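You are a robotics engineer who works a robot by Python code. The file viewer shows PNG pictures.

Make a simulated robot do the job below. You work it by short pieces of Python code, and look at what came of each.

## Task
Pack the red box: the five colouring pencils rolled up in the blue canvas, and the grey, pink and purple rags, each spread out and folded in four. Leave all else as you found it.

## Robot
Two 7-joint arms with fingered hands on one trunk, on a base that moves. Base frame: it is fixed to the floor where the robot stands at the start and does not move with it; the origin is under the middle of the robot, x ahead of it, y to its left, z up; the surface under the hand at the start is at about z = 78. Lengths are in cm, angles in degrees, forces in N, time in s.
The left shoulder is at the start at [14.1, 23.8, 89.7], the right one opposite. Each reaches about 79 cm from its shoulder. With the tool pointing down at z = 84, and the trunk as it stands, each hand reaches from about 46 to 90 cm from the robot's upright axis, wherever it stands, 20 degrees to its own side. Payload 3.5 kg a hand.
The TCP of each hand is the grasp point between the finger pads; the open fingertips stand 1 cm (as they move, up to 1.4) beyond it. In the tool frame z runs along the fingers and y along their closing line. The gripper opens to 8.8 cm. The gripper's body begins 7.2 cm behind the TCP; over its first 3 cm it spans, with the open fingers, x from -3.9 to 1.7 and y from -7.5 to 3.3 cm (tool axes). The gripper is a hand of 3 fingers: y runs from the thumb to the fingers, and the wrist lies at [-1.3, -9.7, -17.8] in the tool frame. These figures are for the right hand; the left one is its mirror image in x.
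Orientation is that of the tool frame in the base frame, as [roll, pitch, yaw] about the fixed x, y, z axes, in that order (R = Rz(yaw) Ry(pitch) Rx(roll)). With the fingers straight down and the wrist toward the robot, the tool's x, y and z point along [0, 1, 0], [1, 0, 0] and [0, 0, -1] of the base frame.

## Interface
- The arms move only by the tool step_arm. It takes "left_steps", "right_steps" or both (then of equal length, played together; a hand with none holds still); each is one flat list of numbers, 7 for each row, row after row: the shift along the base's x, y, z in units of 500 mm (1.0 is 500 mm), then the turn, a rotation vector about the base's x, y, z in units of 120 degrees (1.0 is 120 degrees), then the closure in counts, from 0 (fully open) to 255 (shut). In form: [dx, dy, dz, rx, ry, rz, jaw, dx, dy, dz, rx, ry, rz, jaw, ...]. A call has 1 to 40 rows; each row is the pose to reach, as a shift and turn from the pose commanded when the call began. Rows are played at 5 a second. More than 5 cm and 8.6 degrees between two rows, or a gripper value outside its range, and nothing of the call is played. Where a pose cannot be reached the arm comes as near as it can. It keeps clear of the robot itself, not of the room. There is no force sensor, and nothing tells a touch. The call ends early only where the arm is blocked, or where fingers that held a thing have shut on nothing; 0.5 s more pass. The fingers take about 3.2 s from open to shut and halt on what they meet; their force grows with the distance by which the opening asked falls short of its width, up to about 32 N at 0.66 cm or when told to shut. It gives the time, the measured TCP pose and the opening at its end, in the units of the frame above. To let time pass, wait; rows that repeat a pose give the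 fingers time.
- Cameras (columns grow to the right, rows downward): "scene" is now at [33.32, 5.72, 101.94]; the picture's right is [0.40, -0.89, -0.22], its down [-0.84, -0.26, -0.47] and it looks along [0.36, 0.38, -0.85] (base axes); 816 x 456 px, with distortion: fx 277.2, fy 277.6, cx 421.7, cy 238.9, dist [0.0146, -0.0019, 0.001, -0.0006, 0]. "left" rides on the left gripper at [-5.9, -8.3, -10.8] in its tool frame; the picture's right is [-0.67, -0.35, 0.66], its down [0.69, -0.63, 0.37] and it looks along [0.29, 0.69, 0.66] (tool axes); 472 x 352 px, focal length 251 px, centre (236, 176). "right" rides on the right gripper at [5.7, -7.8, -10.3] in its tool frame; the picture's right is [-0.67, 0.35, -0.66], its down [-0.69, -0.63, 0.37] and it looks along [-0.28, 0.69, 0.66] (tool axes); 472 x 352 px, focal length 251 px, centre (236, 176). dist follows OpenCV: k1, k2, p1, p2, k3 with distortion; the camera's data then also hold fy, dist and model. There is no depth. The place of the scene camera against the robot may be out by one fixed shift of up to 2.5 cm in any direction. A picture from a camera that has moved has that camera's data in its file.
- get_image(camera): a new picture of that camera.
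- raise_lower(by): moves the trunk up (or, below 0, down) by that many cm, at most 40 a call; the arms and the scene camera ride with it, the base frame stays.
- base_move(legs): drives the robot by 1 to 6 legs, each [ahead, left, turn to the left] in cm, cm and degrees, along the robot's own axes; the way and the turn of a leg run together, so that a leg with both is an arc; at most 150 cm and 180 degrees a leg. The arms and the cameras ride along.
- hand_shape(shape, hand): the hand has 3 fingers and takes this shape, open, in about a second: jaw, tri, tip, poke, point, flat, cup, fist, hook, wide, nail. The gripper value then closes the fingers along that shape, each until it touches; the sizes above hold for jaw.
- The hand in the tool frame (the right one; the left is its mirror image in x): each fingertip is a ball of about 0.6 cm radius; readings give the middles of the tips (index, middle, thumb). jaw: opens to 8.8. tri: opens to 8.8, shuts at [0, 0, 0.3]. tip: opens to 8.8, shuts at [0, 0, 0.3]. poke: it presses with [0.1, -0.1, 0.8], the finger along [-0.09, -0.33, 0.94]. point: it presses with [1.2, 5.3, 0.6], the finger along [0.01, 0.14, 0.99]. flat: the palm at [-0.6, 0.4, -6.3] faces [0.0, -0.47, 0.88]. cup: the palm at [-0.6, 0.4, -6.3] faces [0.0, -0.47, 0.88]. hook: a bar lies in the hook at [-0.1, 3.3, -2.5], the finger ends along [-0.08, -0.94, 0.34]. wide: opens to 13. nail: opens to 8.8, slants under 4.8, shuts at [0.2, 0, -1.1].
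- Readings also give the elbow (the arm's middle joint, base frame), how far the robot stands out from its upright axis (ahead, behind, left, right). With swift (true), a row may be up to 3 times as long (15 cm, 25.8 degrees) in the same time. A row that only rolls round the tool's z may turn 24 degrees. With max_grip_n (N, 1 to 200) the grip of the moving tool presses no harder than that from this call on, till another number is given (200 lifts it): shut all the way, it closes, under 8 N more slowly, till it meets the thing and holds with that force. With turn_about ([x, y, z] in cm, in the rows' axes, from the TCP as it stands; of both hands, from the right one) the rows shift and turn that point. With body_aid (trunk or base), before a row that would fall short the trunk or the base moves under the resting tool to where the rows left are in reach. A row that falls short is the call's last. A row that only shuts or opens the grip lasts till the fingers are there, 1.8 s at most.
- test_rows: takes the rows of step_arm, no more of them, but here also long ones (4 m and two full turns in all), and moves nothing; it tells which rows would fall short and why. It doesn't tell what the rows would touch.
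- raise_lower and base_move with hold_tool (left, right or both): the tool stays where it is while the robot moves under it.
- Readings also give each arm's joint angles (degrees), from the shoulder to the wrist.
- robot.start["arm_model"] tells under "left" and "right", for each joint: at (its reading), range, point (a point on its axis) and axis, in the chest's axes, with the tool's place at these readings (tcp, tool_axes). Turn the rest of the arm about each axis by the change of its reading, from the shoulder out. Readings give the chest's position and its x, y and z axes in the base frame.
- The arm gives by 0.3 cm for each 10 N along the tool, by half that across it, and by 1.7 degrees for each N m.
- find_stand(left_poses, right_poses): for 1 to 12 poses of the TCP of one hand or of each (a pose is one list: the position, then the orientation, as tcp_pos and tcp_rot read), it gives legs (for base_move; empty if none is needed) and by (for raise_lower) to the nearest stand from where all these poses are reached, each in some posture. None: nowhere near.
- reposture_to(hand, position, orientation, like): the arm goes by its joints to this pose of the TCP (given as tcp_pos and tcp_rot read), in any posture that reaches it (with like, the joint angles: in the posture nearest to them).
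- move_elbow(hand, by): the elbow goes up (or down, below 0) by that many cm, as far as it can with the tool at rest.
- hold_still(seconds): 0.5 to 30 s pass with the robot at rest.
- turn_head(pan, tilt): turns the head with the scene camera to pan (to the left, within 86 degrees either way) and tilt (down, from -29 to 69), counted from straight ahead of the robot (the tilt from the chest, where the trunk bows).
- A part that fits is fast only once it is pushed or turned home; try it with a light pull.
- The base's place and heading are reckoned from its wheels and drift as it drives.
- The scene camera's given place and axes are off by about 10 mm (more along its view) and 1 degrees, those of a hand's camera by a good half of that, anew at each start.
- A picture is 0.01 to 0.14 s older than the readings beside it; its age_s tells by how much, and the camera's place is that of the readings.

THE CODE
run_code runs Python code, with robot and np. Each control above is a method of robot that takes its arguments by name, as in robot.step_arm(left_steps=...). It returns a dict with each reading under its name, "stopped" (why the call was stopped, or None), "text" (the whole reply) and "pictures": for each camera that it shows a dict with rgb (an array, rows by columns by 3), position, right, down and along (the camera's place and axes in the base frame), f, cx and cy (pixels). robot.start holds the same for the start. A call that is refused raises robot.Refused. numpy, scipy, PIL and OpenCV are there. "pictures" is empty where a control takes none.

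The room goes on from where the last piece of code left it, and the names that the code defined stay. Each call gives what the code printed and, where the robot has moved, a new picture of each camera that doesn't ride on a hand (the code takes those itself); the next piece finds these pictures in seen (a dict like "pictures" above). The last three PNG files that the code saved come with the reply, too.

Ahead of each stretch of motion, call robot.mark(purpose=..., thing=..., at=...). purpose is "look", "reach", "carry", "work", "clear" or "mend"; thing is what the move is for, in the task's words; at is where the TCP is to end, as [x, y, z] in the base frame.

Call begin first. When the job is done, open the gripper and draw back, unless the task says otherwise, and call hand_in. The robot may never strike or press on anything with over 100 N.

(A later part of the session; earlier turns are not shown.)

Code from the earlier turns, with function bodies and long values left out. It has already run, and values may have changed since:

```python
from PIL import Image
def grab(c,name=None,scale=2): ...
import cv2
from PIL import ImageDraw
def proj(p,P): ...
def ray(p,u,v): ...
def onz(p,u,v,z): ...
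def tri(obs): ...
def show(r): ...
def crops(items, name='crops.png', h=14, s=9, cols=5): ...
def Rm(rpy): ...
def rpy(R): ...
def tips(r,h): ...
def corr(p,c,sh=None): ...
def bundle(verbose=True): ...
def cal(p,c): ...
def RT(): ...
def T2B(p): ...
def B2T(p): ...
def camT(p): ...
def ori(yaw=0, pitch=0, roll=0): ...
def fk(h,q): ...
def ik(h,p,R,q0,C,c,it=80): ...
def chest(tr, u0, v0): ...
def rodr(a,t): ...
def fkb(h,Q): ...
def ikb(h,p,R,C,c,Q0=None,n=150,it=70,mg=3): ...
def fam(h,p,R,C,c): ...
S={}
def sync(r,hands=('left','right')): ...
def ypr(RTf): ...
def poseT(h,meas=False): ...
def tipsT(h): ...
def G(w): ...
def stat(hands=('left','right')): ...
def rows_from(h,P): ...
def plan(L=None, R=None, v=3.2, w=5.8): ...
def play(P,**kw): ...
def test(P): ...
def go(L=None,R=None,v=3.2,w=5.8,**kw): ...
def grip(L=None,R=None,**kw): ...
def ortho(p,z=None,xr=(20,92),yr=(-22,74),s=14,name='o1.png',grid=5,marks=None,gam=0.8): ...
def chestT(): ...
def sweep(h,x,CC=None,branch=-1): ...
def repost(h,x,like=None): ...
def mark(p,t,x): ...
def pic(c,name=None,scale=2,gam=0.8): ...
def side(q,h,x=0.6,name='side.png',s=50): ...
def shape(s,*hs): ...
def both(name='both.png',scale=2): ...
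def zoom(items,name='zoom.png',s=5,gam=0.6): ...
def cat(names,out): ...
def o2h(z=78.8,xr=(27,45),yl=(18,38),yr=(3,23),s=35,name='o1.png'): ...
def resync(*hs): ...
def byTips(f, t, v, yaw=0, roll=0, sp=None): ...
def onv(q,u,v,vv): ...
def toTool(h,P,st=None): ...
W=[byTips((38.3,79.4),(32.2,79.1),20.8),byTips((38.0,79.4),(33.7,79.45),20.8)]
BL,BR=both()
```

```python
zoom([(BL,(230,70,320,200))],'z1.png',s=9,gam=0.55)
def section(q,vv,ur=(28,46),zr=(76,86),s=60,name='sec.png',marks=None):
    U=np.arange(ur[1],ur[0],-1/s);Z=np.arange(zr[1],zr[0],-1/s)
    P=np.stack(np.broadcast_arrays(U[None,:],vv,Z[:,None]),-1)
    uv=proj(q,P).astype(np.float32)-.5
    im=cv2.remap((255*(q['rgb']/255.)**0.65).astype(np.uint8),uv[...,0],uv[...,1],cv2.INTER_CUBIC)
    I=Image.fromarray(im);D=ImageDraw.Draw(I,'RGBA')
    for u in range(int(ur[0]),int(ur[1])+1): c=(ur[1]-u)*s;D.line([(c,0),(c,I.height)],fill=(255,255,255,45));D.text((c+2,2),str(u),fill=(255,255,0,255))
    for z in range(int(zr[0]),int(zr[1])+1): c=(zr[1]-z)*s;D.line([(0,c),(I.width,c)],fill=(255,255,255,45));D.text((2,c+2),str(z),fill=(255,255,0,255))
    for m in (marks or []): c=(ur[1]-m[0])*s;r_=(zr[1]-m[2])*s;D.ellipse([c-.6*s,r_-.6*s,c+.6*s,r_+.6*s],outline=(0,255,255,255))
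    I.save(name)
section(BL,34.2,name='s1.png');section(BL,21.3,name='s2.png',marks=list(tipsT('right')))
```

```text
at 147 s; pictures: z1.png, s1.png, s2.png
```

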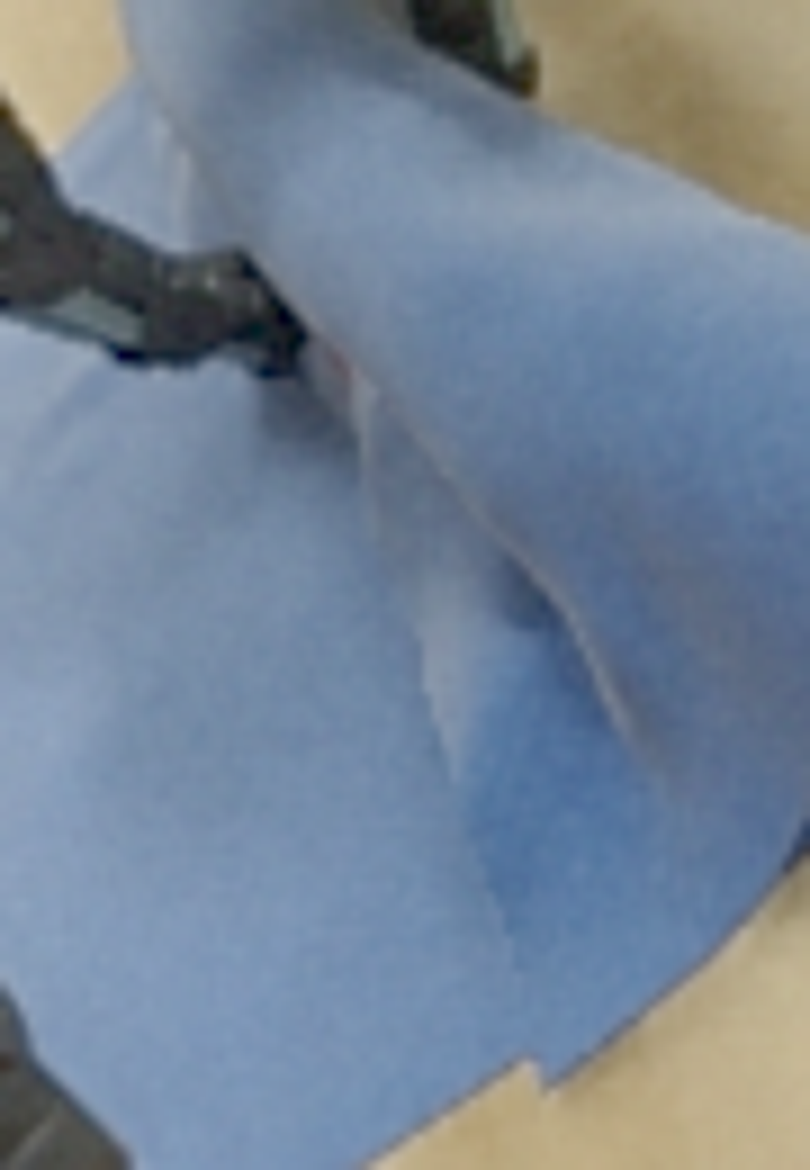

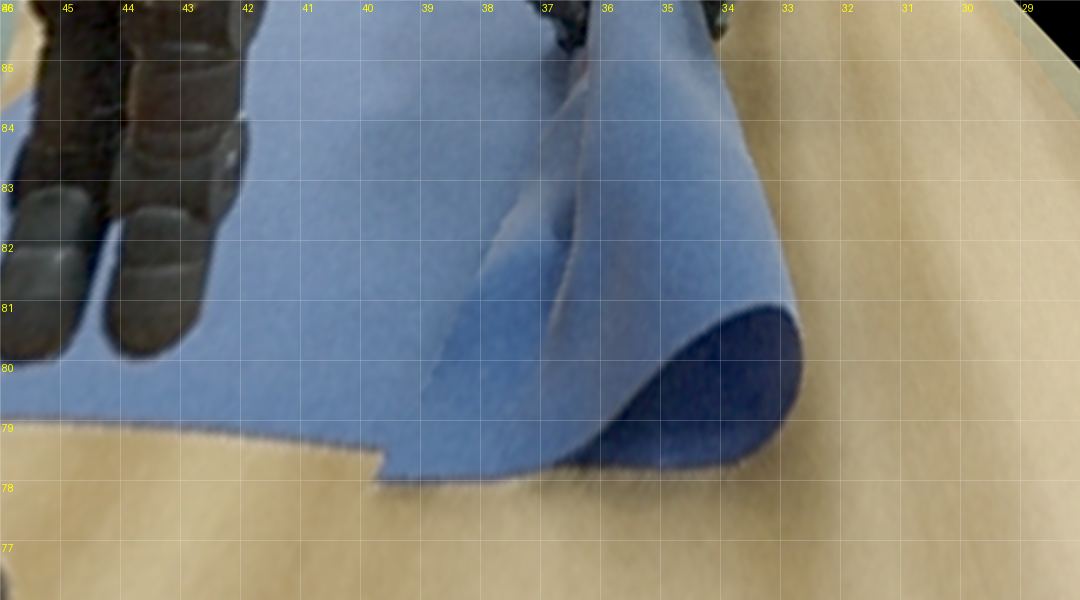

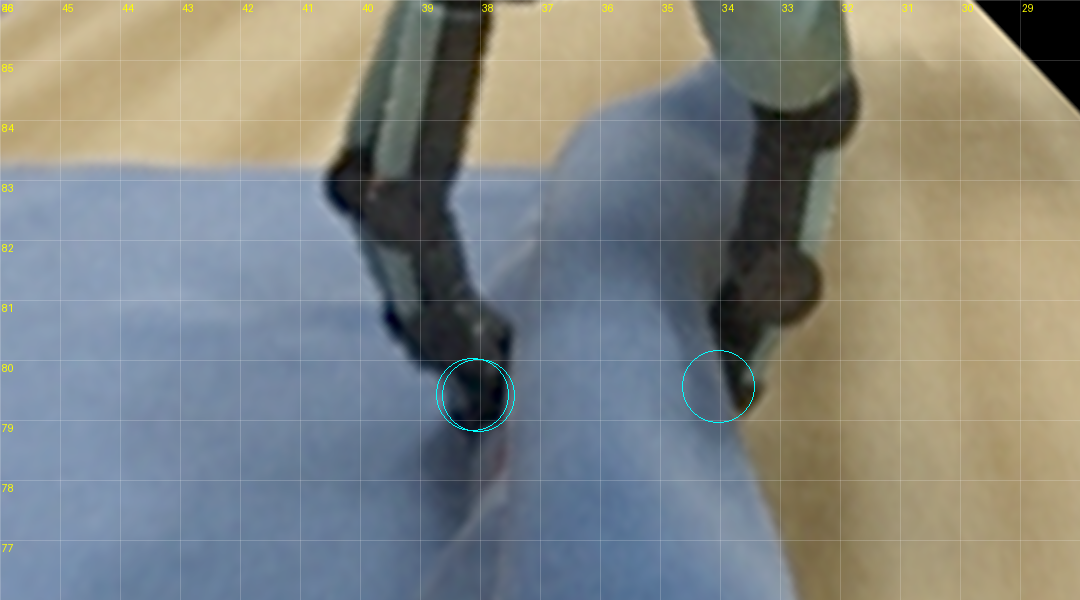

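```python
def ftp(f,pitch,w,v=20.8,sp=None):
    L=w+1.2;a=np.radians(pitch);return byTips(f,(f[0]-L*np.cos(a),f[1]-L*np.sin(a)),v,sp=sp)
W=[ftp((38.0,79.05),-18,2.9),ftp((37.9,78.9),-38,2.8),ftp((37.9,78.9),-58,2.8)]
P=plan(R=W,v=0.6,w=5);t=test(P);print(t)
if t.startswith('every'):
    play(P);stat(['right']);print(tipsT('right'))
    BL,BR=both();section(BL,34.2,name='s1.png',s=45);section(BL,21.3,name='s2.png',s=45,marks=list(tipsT('right')));cat(['s1.png','s2.png'],'sec.png')
```

```text
every row is in reach
right fingertips at the last pose, as now bent (base frame): [[32.6, 28.7, 78.9], [32.9, 27.4, 78.9], [30.8, 27.9, 82.1]]
right meas [ 37.01  20.83  80.75  -0.12 -58.    -0.38] cmd [ 37.05  20.8   80.73  -0.   -58.    -0.  ] w 2.26 q [  80.   10.  -56.   43.  121. -126.   90.] elb [ 25.   1. 102.]
t 150.8 trunk [-19.5, 26.0] stopped None
[[37.63 21.32 79.2 ]
 [37.6  19.9  79.23]
 [35.95 20.82 82.02]]
at 151 s; pictures: scene, both.png, sec.png
```

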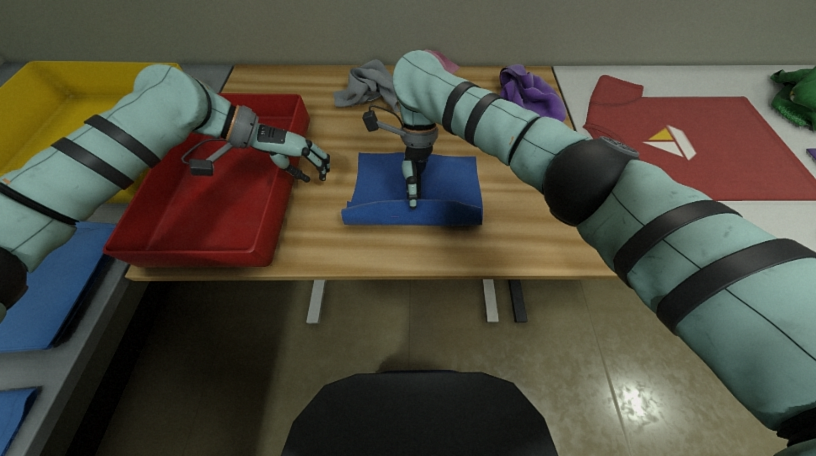

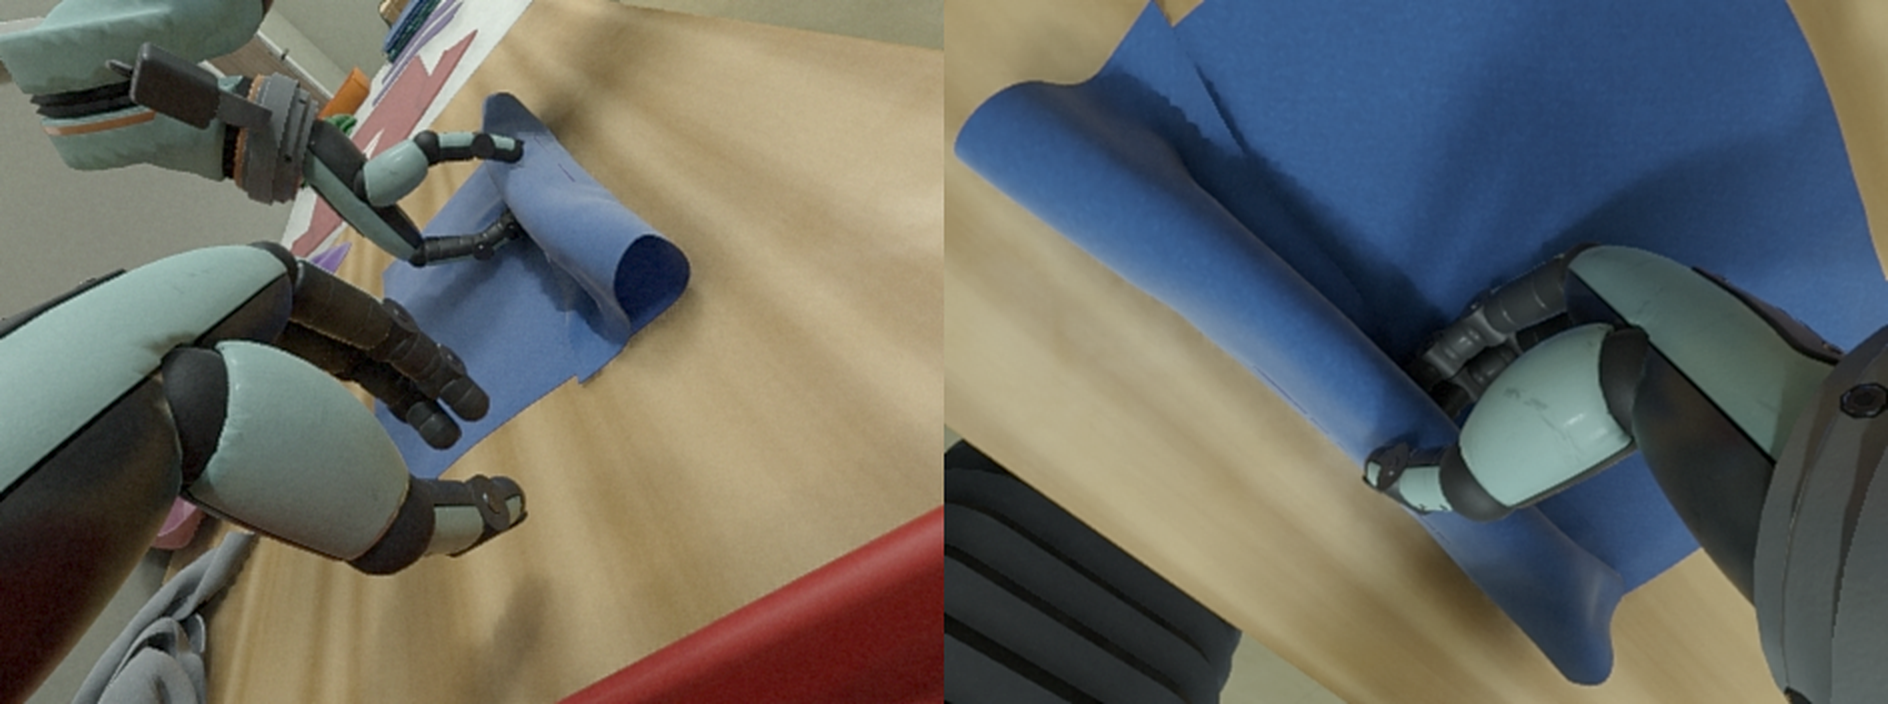

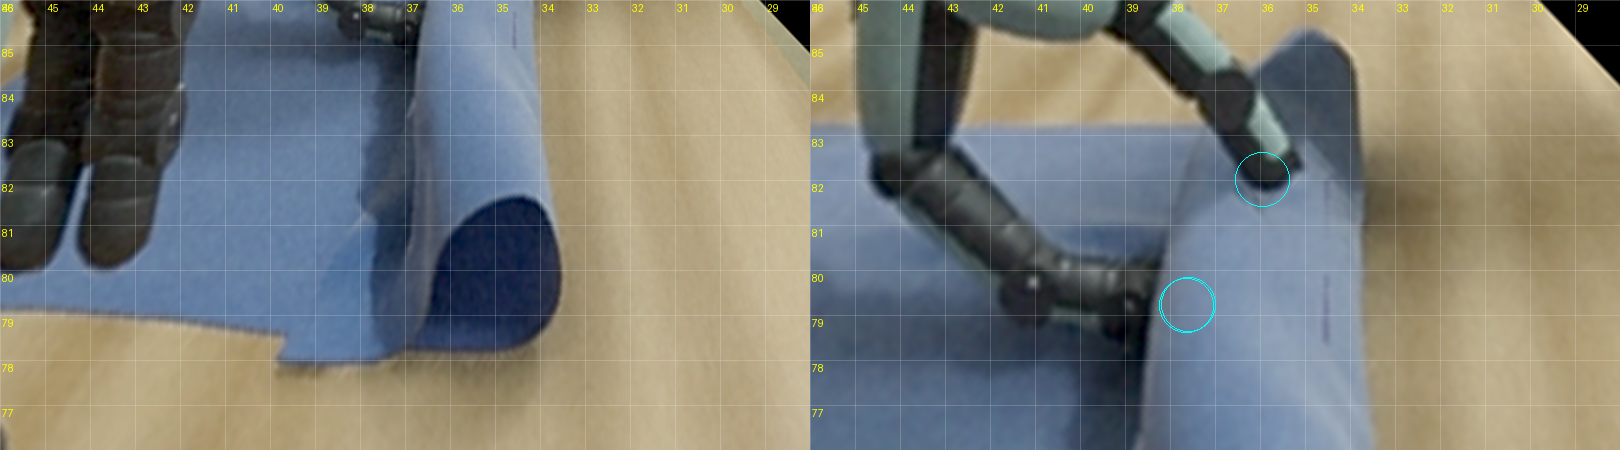

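```python
mark('reach','pencil roll',(36.1,25.6,79.7))
w1=byTips((39.6,80.4),(32.8,78.9),25.6)
P=plan(L=[(37.5,32,85.5,-30,12,0,4.5),(w1[0]-.3,26,w1[2]+3.8,0,w1[4],0,w1[6]),w1+(1.3,)]);t=test(P);print(t)
if t.startswith('every'):
    play(P,max_grip_n=5);stat();print(tipsT('left'))
    BL,BR=both()
```

```text
every row is in reach
left fingertips at the last pose, as now bent (base frame): [[31.7, 32.4, 80.0], [31.4, 33.8, 80.0], [28.4, 32.2, 79.3]]
left meas [36.11 25.54 79.93 -0.08 12.3  -0.1 ] cmd [36.15 25.6  79.89 -0.   12.44 -0.  ] w 5.69 q [  41.   28.  -52.  118.   32. -110.  101.] elb [13. 53. 88.]
right meas [ 37.02  20.77  80.76  -0.12 -58.    -0.38] cmd [ 37.05  20.8   80.73  -0.   -58.    -0.  ] w 2.26 q [  80.    9.  -56.   42.  121. -126.   90.] elb [ 25.   1. 102.]
t 154.9 trunk [-19.5, 26.0] stopped None
[[39.57 25.06 80.43]
 [39.5  26.48 80.32]
 [32.73 25.51 78.92]]
at 155 s; pictures: scene, both.png
```

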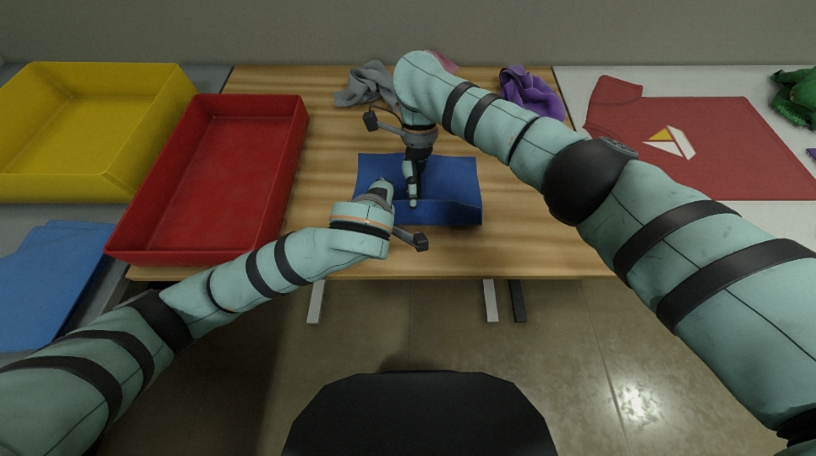

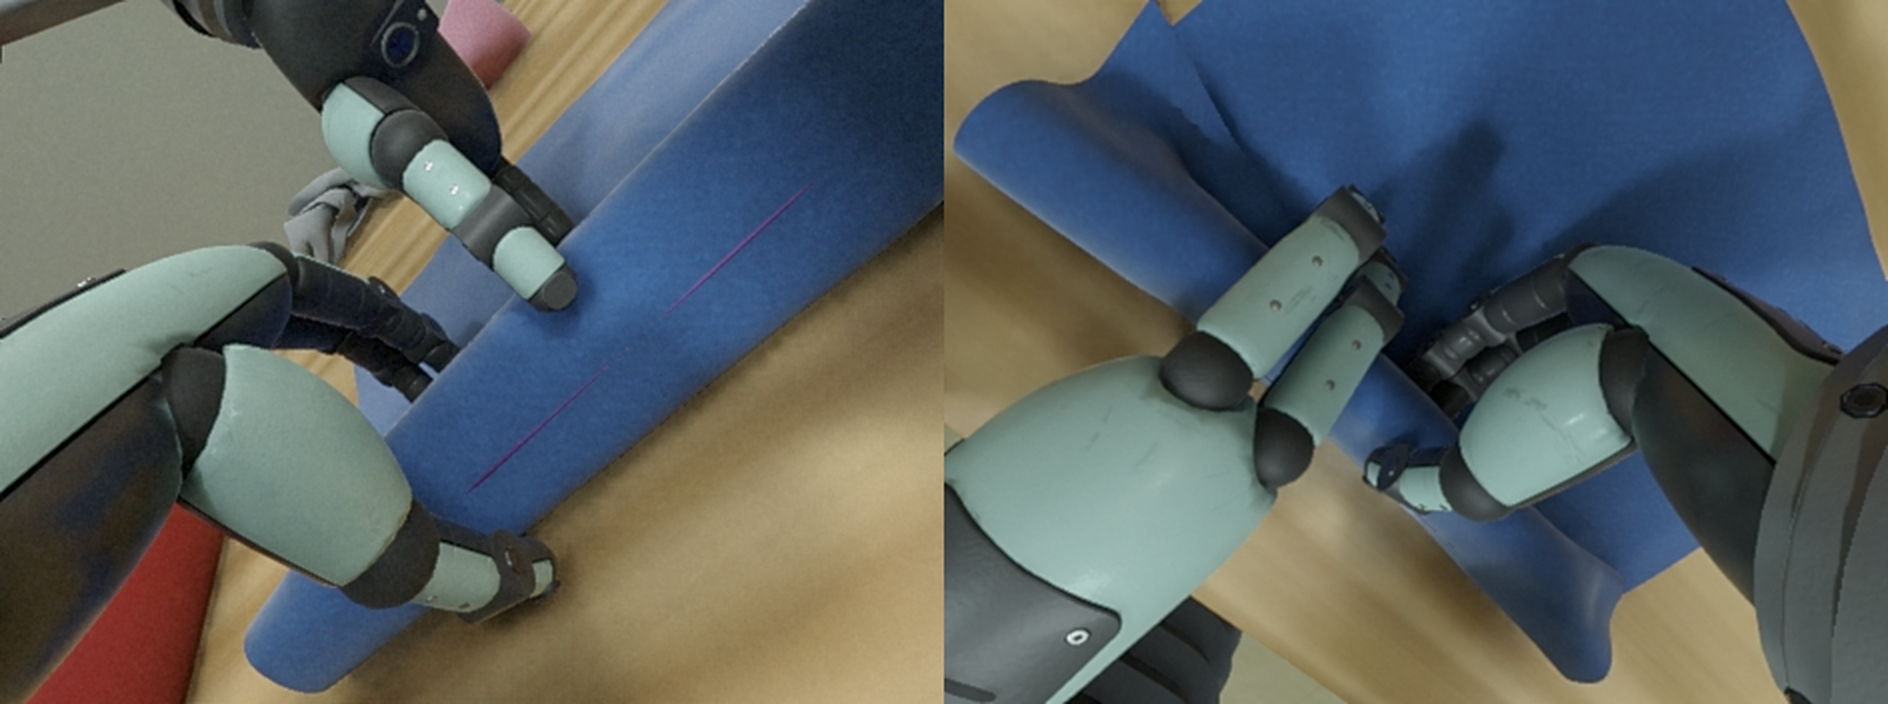

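```python
r=robot.move_elbow(hand='left',by=9);sync(r,['left'])
go(L=[byTips((38.4,80.3),(34.1,79.1),25.6)],v=0.6);stat(['left']);print(tipsT('left'))
BL,BR=both('b0.png')
mark('clear','pencil roll',(42,3,84))
P=plan(R=[byTips((38.6,78.9),(36.2,82.8),20.8,sp=0.6),byTips((40.3,79.2),(37.8,83.3),20.6,sp=1.0),(41,12,85,25,-35,0,3.6),(42.5,1.5,82.5,82,15,0,3.6)]);t=test(P);print(t)
if t.startswith('every'):
    play(P);stat();print(tipsT('left'))
    BL,BR=both()
```

```text
left meas [36.18 25.67 79.91 -0.13 15.4   0.1 ] cmd [36.18 25.6  79.94  0.   15.59  0.  ] w 3.59 q [  61.   39.  -74.  119.   40. -109.  126.] elb [20. 55. 97.]
t 157.3 trunk [-19.5, 26.0] stopped None
[[38.34 25.18 80.1 ]
 [38.59 26.58 80.25]
 [33.91 25.66 79.12]]
every row is in reach
right fingertips at the last pose, as now bent (base frame): [[40.6, 11.9, 82.6], [42.0, 12.0, 82.6], [41.4, 8.8, 81.9]]
left meas [36.19 25.53 79.97 -0.06 15.4   0.21] cmd [36.18 25.6  79.94  0.   15.59  0.  ] w 2.5 q [  61.   39.  -74.  119.   40. -109.  126.] elb [20. 55. 97.]
right meas [42.51  1.52 82.48 81.9  15.1   0.  ] cmd [42.5  1.5 82.5 82.  15.   0. ] w 3.74 q [ 42.  39. -15.  81. 118. -93. -34.] elb [ 14. -20.  93.]
t 163.0 trunk [-19.5, 26.0] stopped None
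[[37.88 25.06 80.12]
 [38.11 26.41 80.12]
 [34.45 25.56 79.15]]
at 163 s; pictures: scene, b0.png, both.png
```

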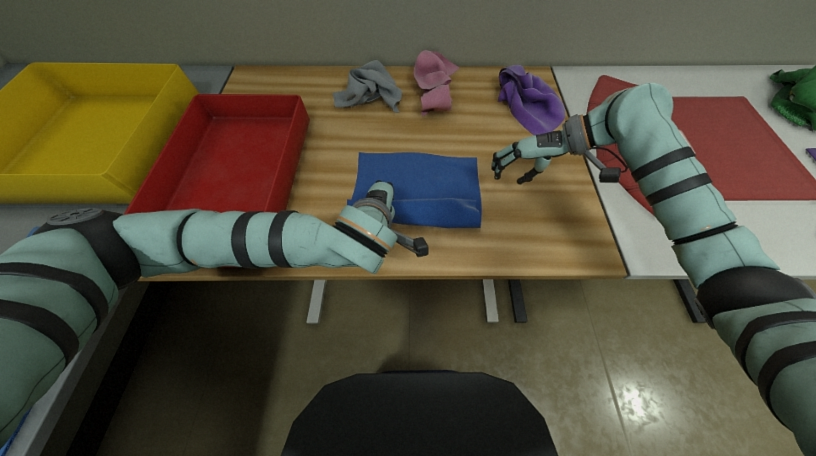

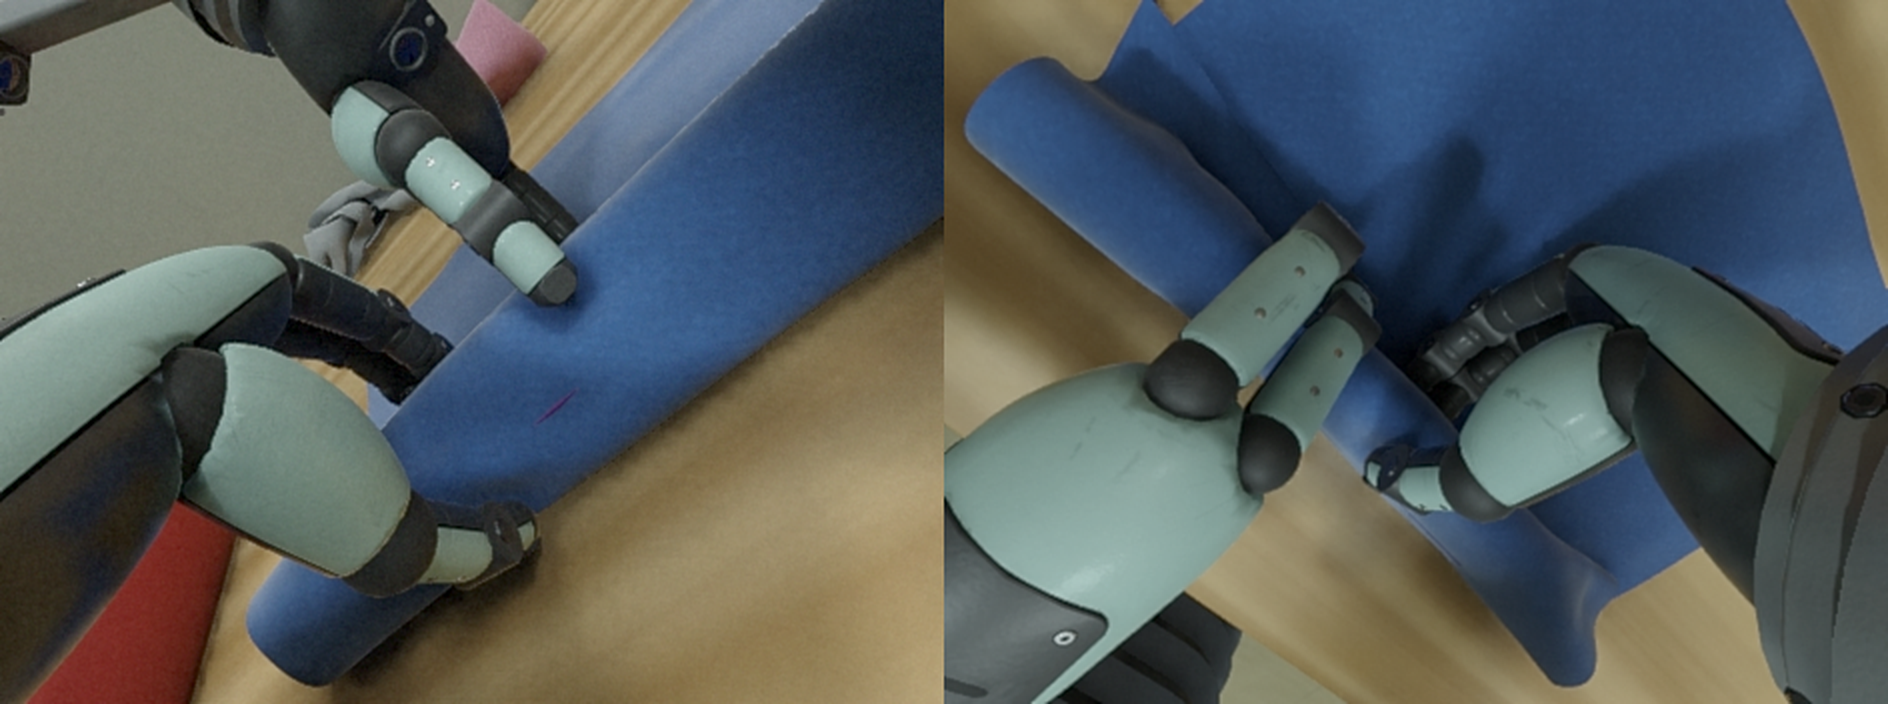

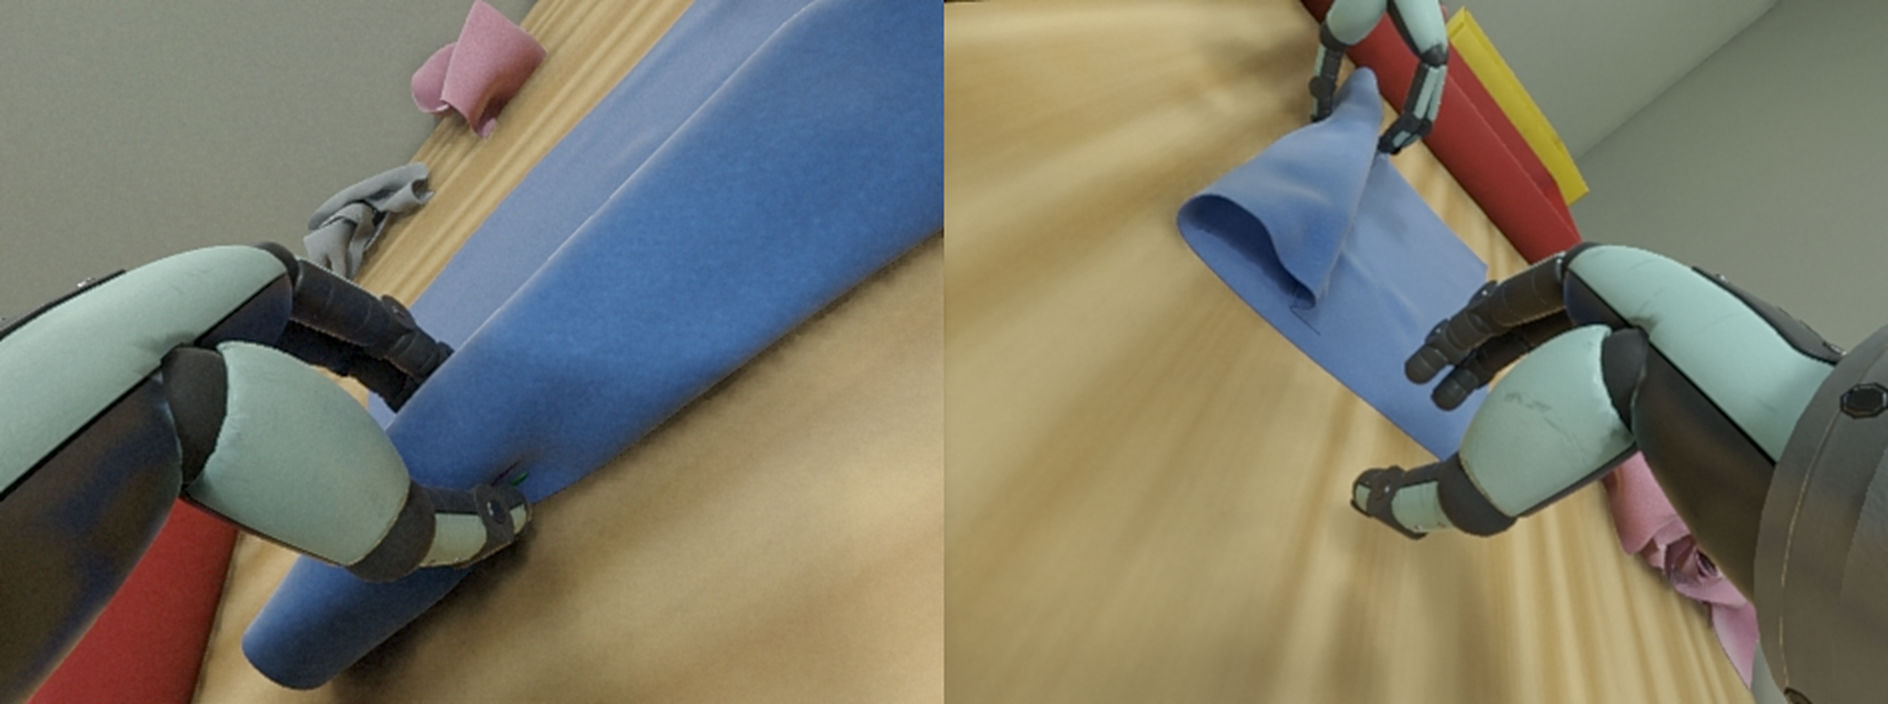

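```python
section(BR,7.3,name='s1.png',s=50);section(BR,25.3,name='s2.png',s=50,marks=list(tipsT('left')));cat(['s1.png','s2.png'],'sec.png')
A=pic('scene');ortho(A,z=80,xr=(25,58),yr=(0,42),s=25,name='o2.png')
```

```text
at 163 s; pictures: sec.png, o2.png
```

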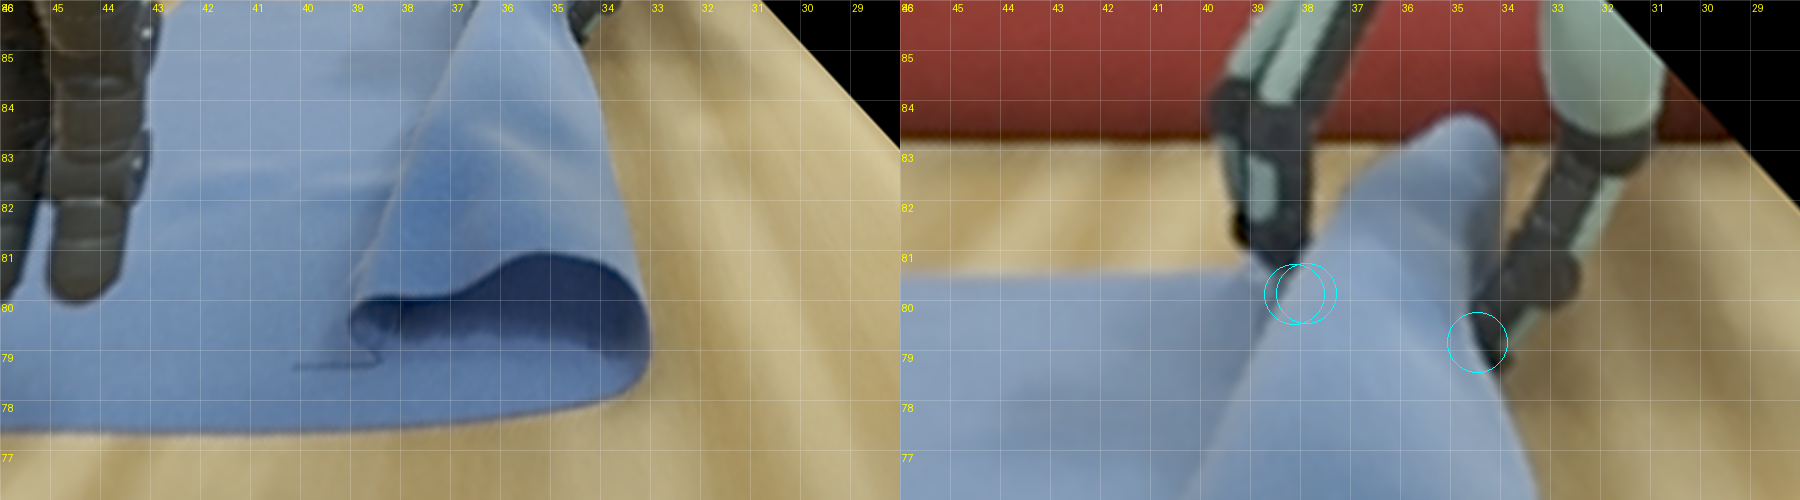

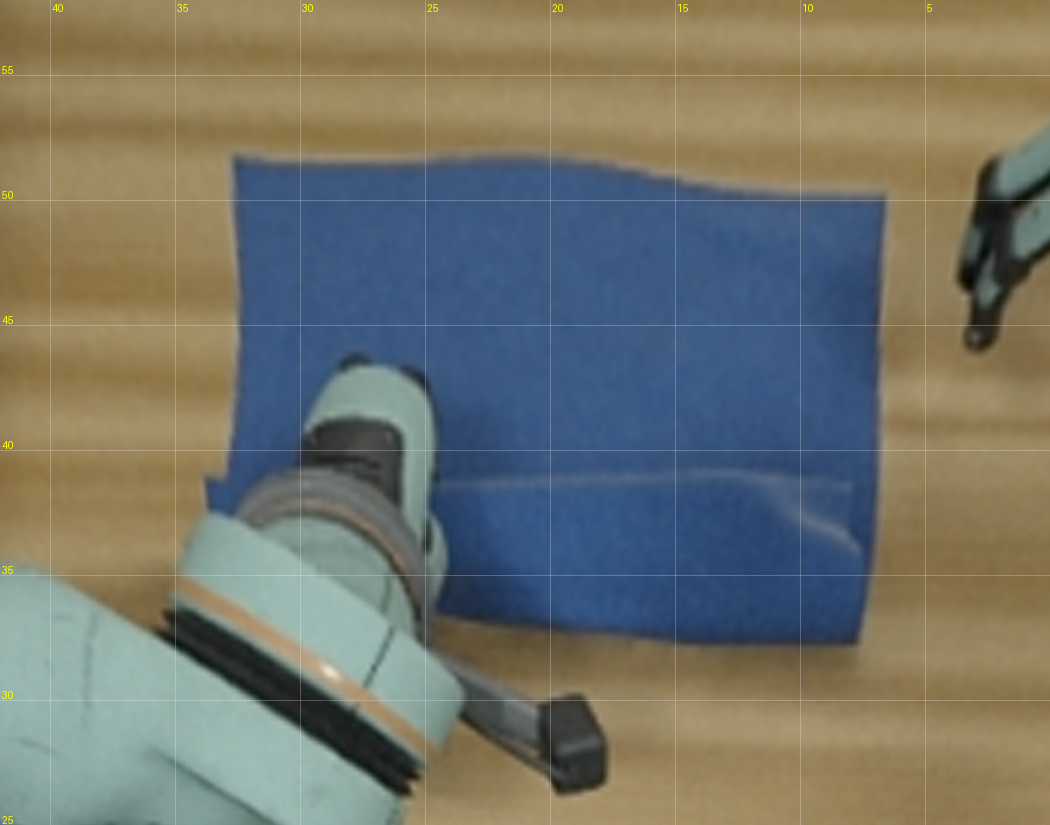

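```python
def ftp2(f,pitch,w,v,roll,sp=None):
    L=w+1.2;a=np.radians(pitch);x=list(byTips(f,(f[0]-L*np.cos(a),f[1]-L*np.sin(a)),v,roll=roll,sp=sp));return tuple(x)
mark('reach','pencil roll',(36.1,15.2,79.8))
w1=byTips((40.1,80.15),(31.9,78.95),15.2,roll=22)
l0=poseT('left');lw=(l0[0],l0[1]-.08,l0[2],0,l0[4],-22)
P=plan(R=[(38,7,85,35,10,12,6.2),(w1[0]-.2,14.3,w1[2]+3.6,0,w1[4],22,w1[6]),w1+(1.3,)],L=[lw,lw,lw]);t=test(P);print(t)
if t.startswith('every'):
    play(P,max_grip_n=4)
    go(R=[byTips((38.1,80.15),(34.3,79.2),15.2,roll=22)],v=0.6);stat();print(tipsT('left'),tipsT('right'))
    BL,BR=both()
```

```text
every row is in reach
left fingertips at the last pose, as now bent (base frame): [[31.8, 32.4, 80.3], [31.9, 33.7, 79.8], [28.4, 32.1, 79.2]]
right fingertips at the last pose, as now bent (base frame): [[34.2, 23.5, 80.1], [34.6, 22.1, 79.5], [29.6, 22.0, 79.3]]
left meas [ 36.22  25.51  79.94   0.13  15.39 -21.72] cmd [ 36.18  25.52  79.94   0.    15.59 -22.  ] w 2.5 q [ 56.  50. -74. 122.  21. -75. 127.] elb [17. 61. 98.]
right meas [36.1  15.22 80.06 -0.06 14.17 21.69] cmd [36.14 15.2  79.92 -0.   14.04 22.  ] w 3.28 q [ 22.  19. -32. 119.  22. -79.  75.] elb [  4. -12.  83.]
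t 168.8 trunk [-19.5, 26.0] stopped None
[[37.86 24.97 80.28]
 [38.22 26.2  79.8 ]
 [34.49 25.42 79.13]] [[38.02 15.8  80.58]
 [38.37 14.51 80.07]
 [33.86 15.38 79.36]]
at 169 s; pictures: scene, both.png
```

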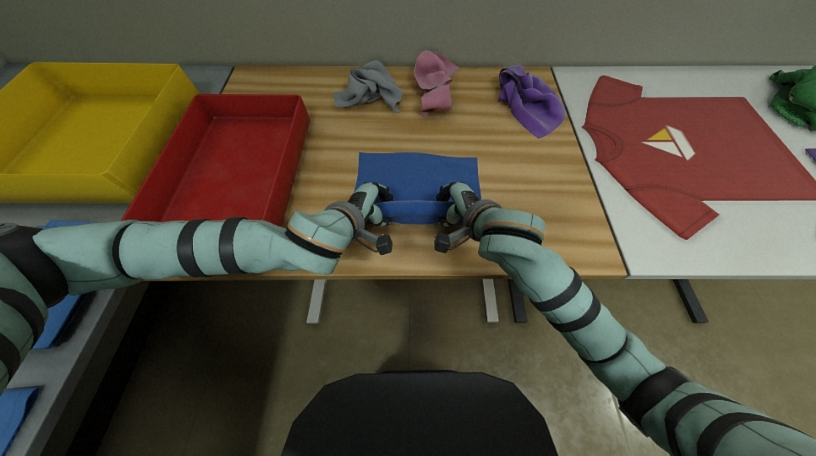

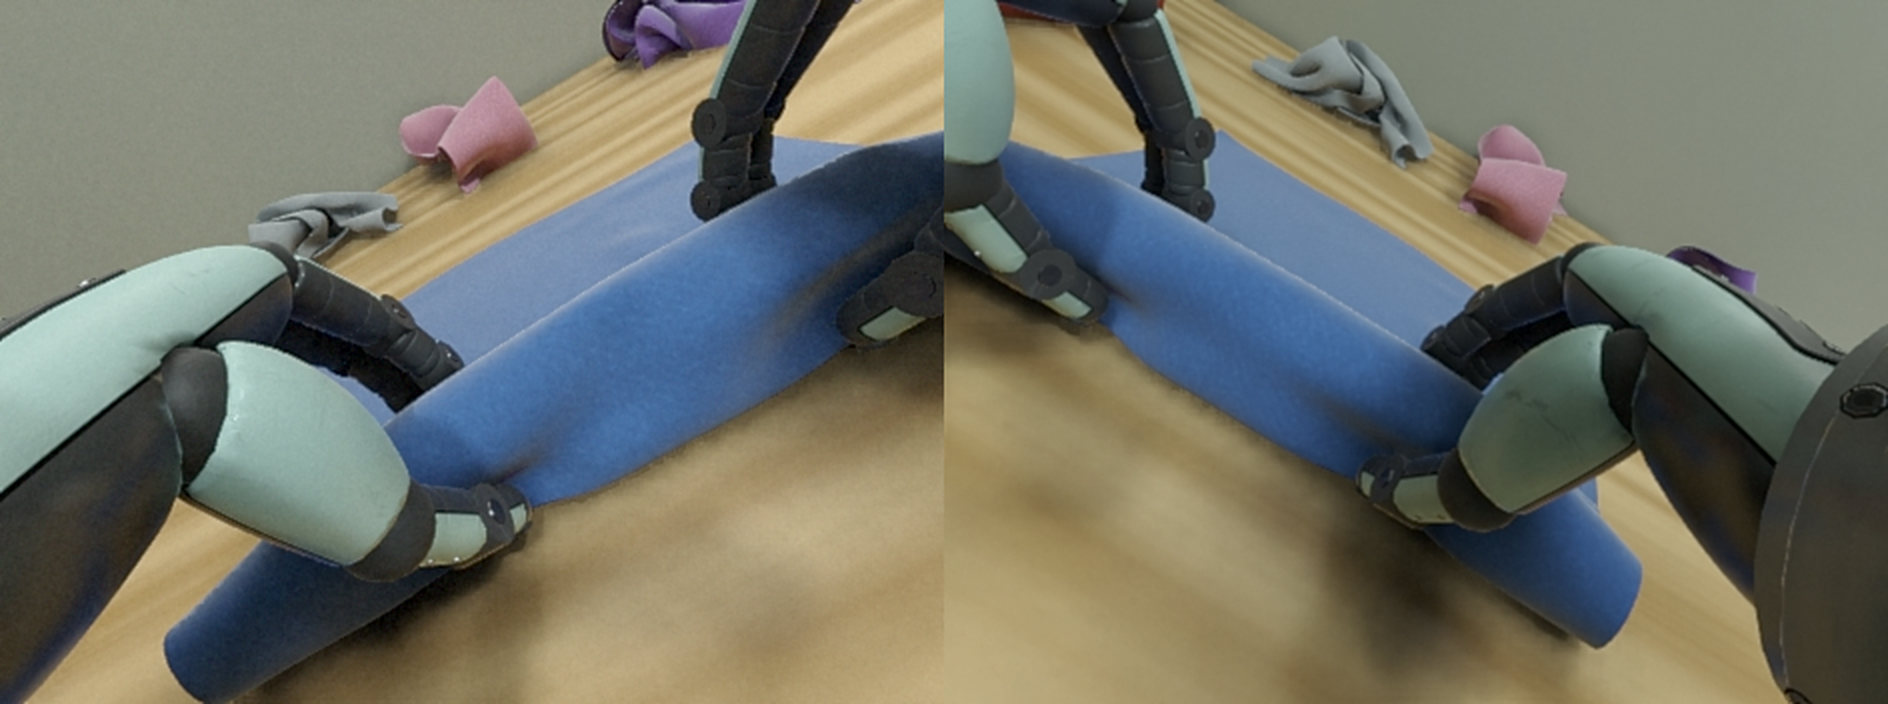

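```python
r=robot.move_elbow(hand='right',by=14);sync(r,['right']);stat(['right'])
def cen(c,pitch,v,roll,sp=None):
    a=np.radians(pitch);zax=np.array([np.sin(a),-np.cos(a)]);m=np.array(c)-0.25*zax*np.cos(np.radians(roll))
    return (m[0],v,m[1],0,pitch,roll,None)+((sp,) if sp else ())
mark('work','pencil roll',(37.2,15.2,81))
pth=[((36.4,80.1),-10),((36.7,80.6),-36),((37.0,81.0),-62)]
P=plan(L=[cen(c,p,25.52,-22) for c,p in pth],R=[cen(c,p,15.2,22) for c,p in pth],v=0.6,w=5);t=test(P);print(t)
if t.startswith('every'):
    play(P);stat();print(tipsT('left'),tipsT('right'))
    BL,BR=both()
```

```text
right meas [36.14 15.19 79.9  -0.16 14.17 21.69] cmd [36.14 15.19 79.9  -0.16 14.17 21.69] w 2.46 q [ 55.  47. -72. 121.  24. -78. 125.] elb [ 17. -21.  97.]
t 171.1 trunk [-19.5, 26.0] stopped None
every row is in reach
left fingertips at the last pose, as now bent (base frame): [[31.9, 32.4, 79.6], [31.2, 33.6, 79.1], [30.0, 32.5, 82.7]]
right fingertips at the last pose, as now bent (base frame): [[33.8, 23.4, 79.6], [33.6, 22.0, 79.3], [32.1, 22.5, 82.7]]
left meas [ 37.26  25.48  81.39  -0.41 -61.92 -22.1 ] cmd [ 37.2   25.52  81.11  -0.   -62.   -22.  ] w 3.12 q [ 81.  35. -78.  63. 141. -96.  84.] elb [ 25.  51. 105.]
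right meas [ 37.23  15.29  81.21   0.53 -61.69  22.83] cmd [ 37.2   15.2   81.11  -0.   -62.    22.  ] w 2.42 q [ 79.  33. -73.  63. 137. -98.  88.] elb [ 25. -11. 104.]
t 174.9 trunk [-19.5, 26.0] stopped None
[[38.24 24.86 79.42]
 [37.7  26.18 79.39]
 [35.92 25.44 83.23]] [[37.87 15.86 79.66]
 [37.5  14.57 79.41]
 [36.05 15.4  82.81]]
at 175 s; pictures: scene, both.png
```

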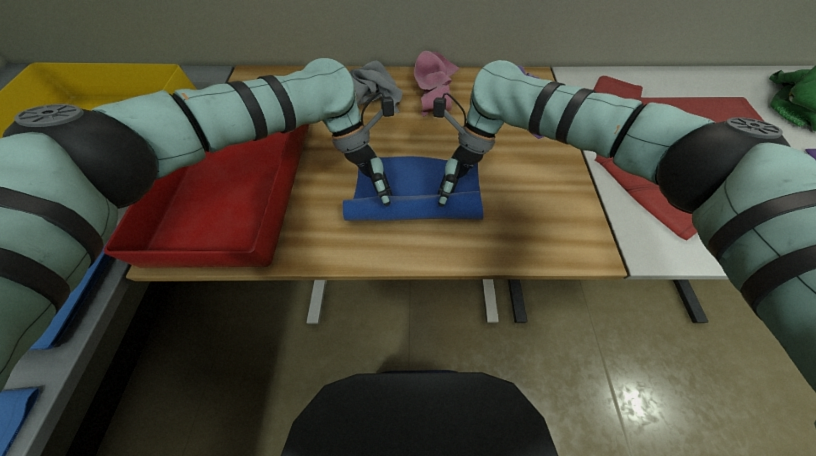

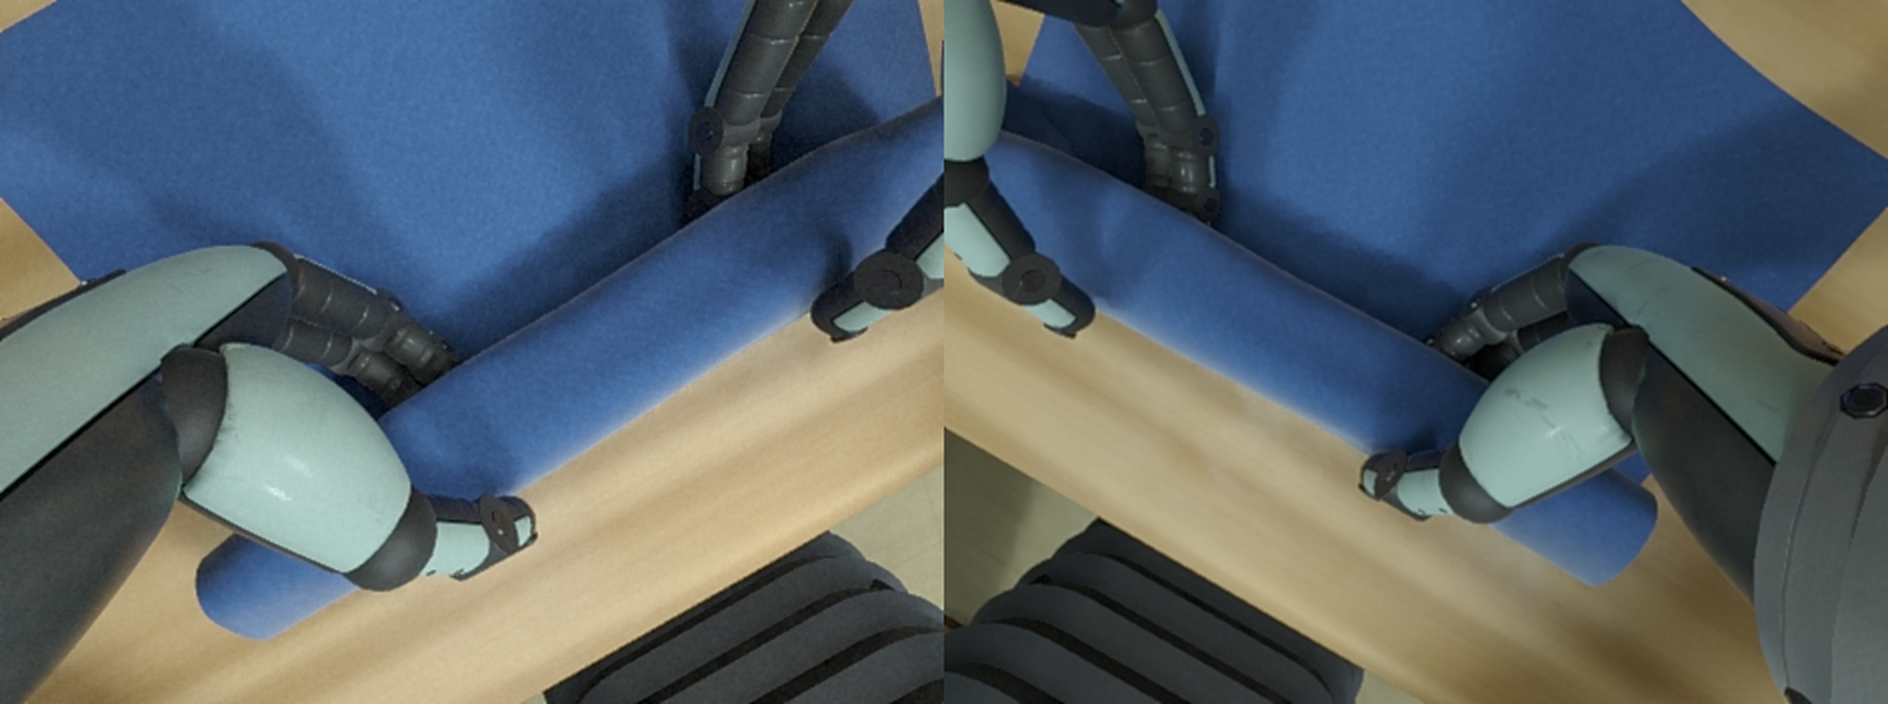

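```python
def two(pts):
    # pts: (fingers(u,z), thumb(u,z), speed)
    return dict(L=[byTips(f,t,VL,roll=-22,sp=s) for f,t,s in pts],R=[byTips(f,t,VR,roll=22,sp=s) for f,t,s in pts])
VL,VR=25.6,15.2
mark('reach','pencil roll',(37.5,15.2,80))
P=plan(**two([((38.6,79.25),(36.2,83.6),0.6),((40.8,79.5),(37.0,83.9),1.0),((42.0,81.6),(35.0,84.0),2),((41.9,83.6),(33.6,82.4),2)]),w=6.5);t=test(P);print(t)
if t.startswith('every'):
    play(P);stat()
    BL,BR=both();A=pic('scene');ortho(A,z=80,xr=(25,58),yr=(0,42),s=25,name='o2.png')
```

```text
every row is in reach
left fingertips at the last pose, as now bent (base frame): [[33.8, 32.9, 83.5], [33.4, 34.2, 82.9], [29.4, 32.4, 82.6]]
right fingertips at the last pose, as now bent (base frame): [[35.2, 23.7, 83.4], [35.6, 22.4, 82.9], [31.9, 22.5, 82.7]]
left meas [ 37.72  25.69  83.21   0.22   8.08 -21.83] cmd [ 37.71  25.6   83.25  -0.     8.23 -22.  ] w 7.22 q [ 68.  54. -77. 121.  38. -72. 126.] elb [ 19.  61. 104.]
right meas [37.74 15.25 83.29 -0.    8.16 22.14] cmd [37.71 15.2  83.25  0.    8.23 22.  ] w 7.25 q [ 64.  50. -72. 120.  39. -76. 124.] elb [ 20. -21. 101.]
t 178.6 trunk [-19.5, 26.0] stopped None
at 179 s; pictures: scene, both.png, o2.png
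```

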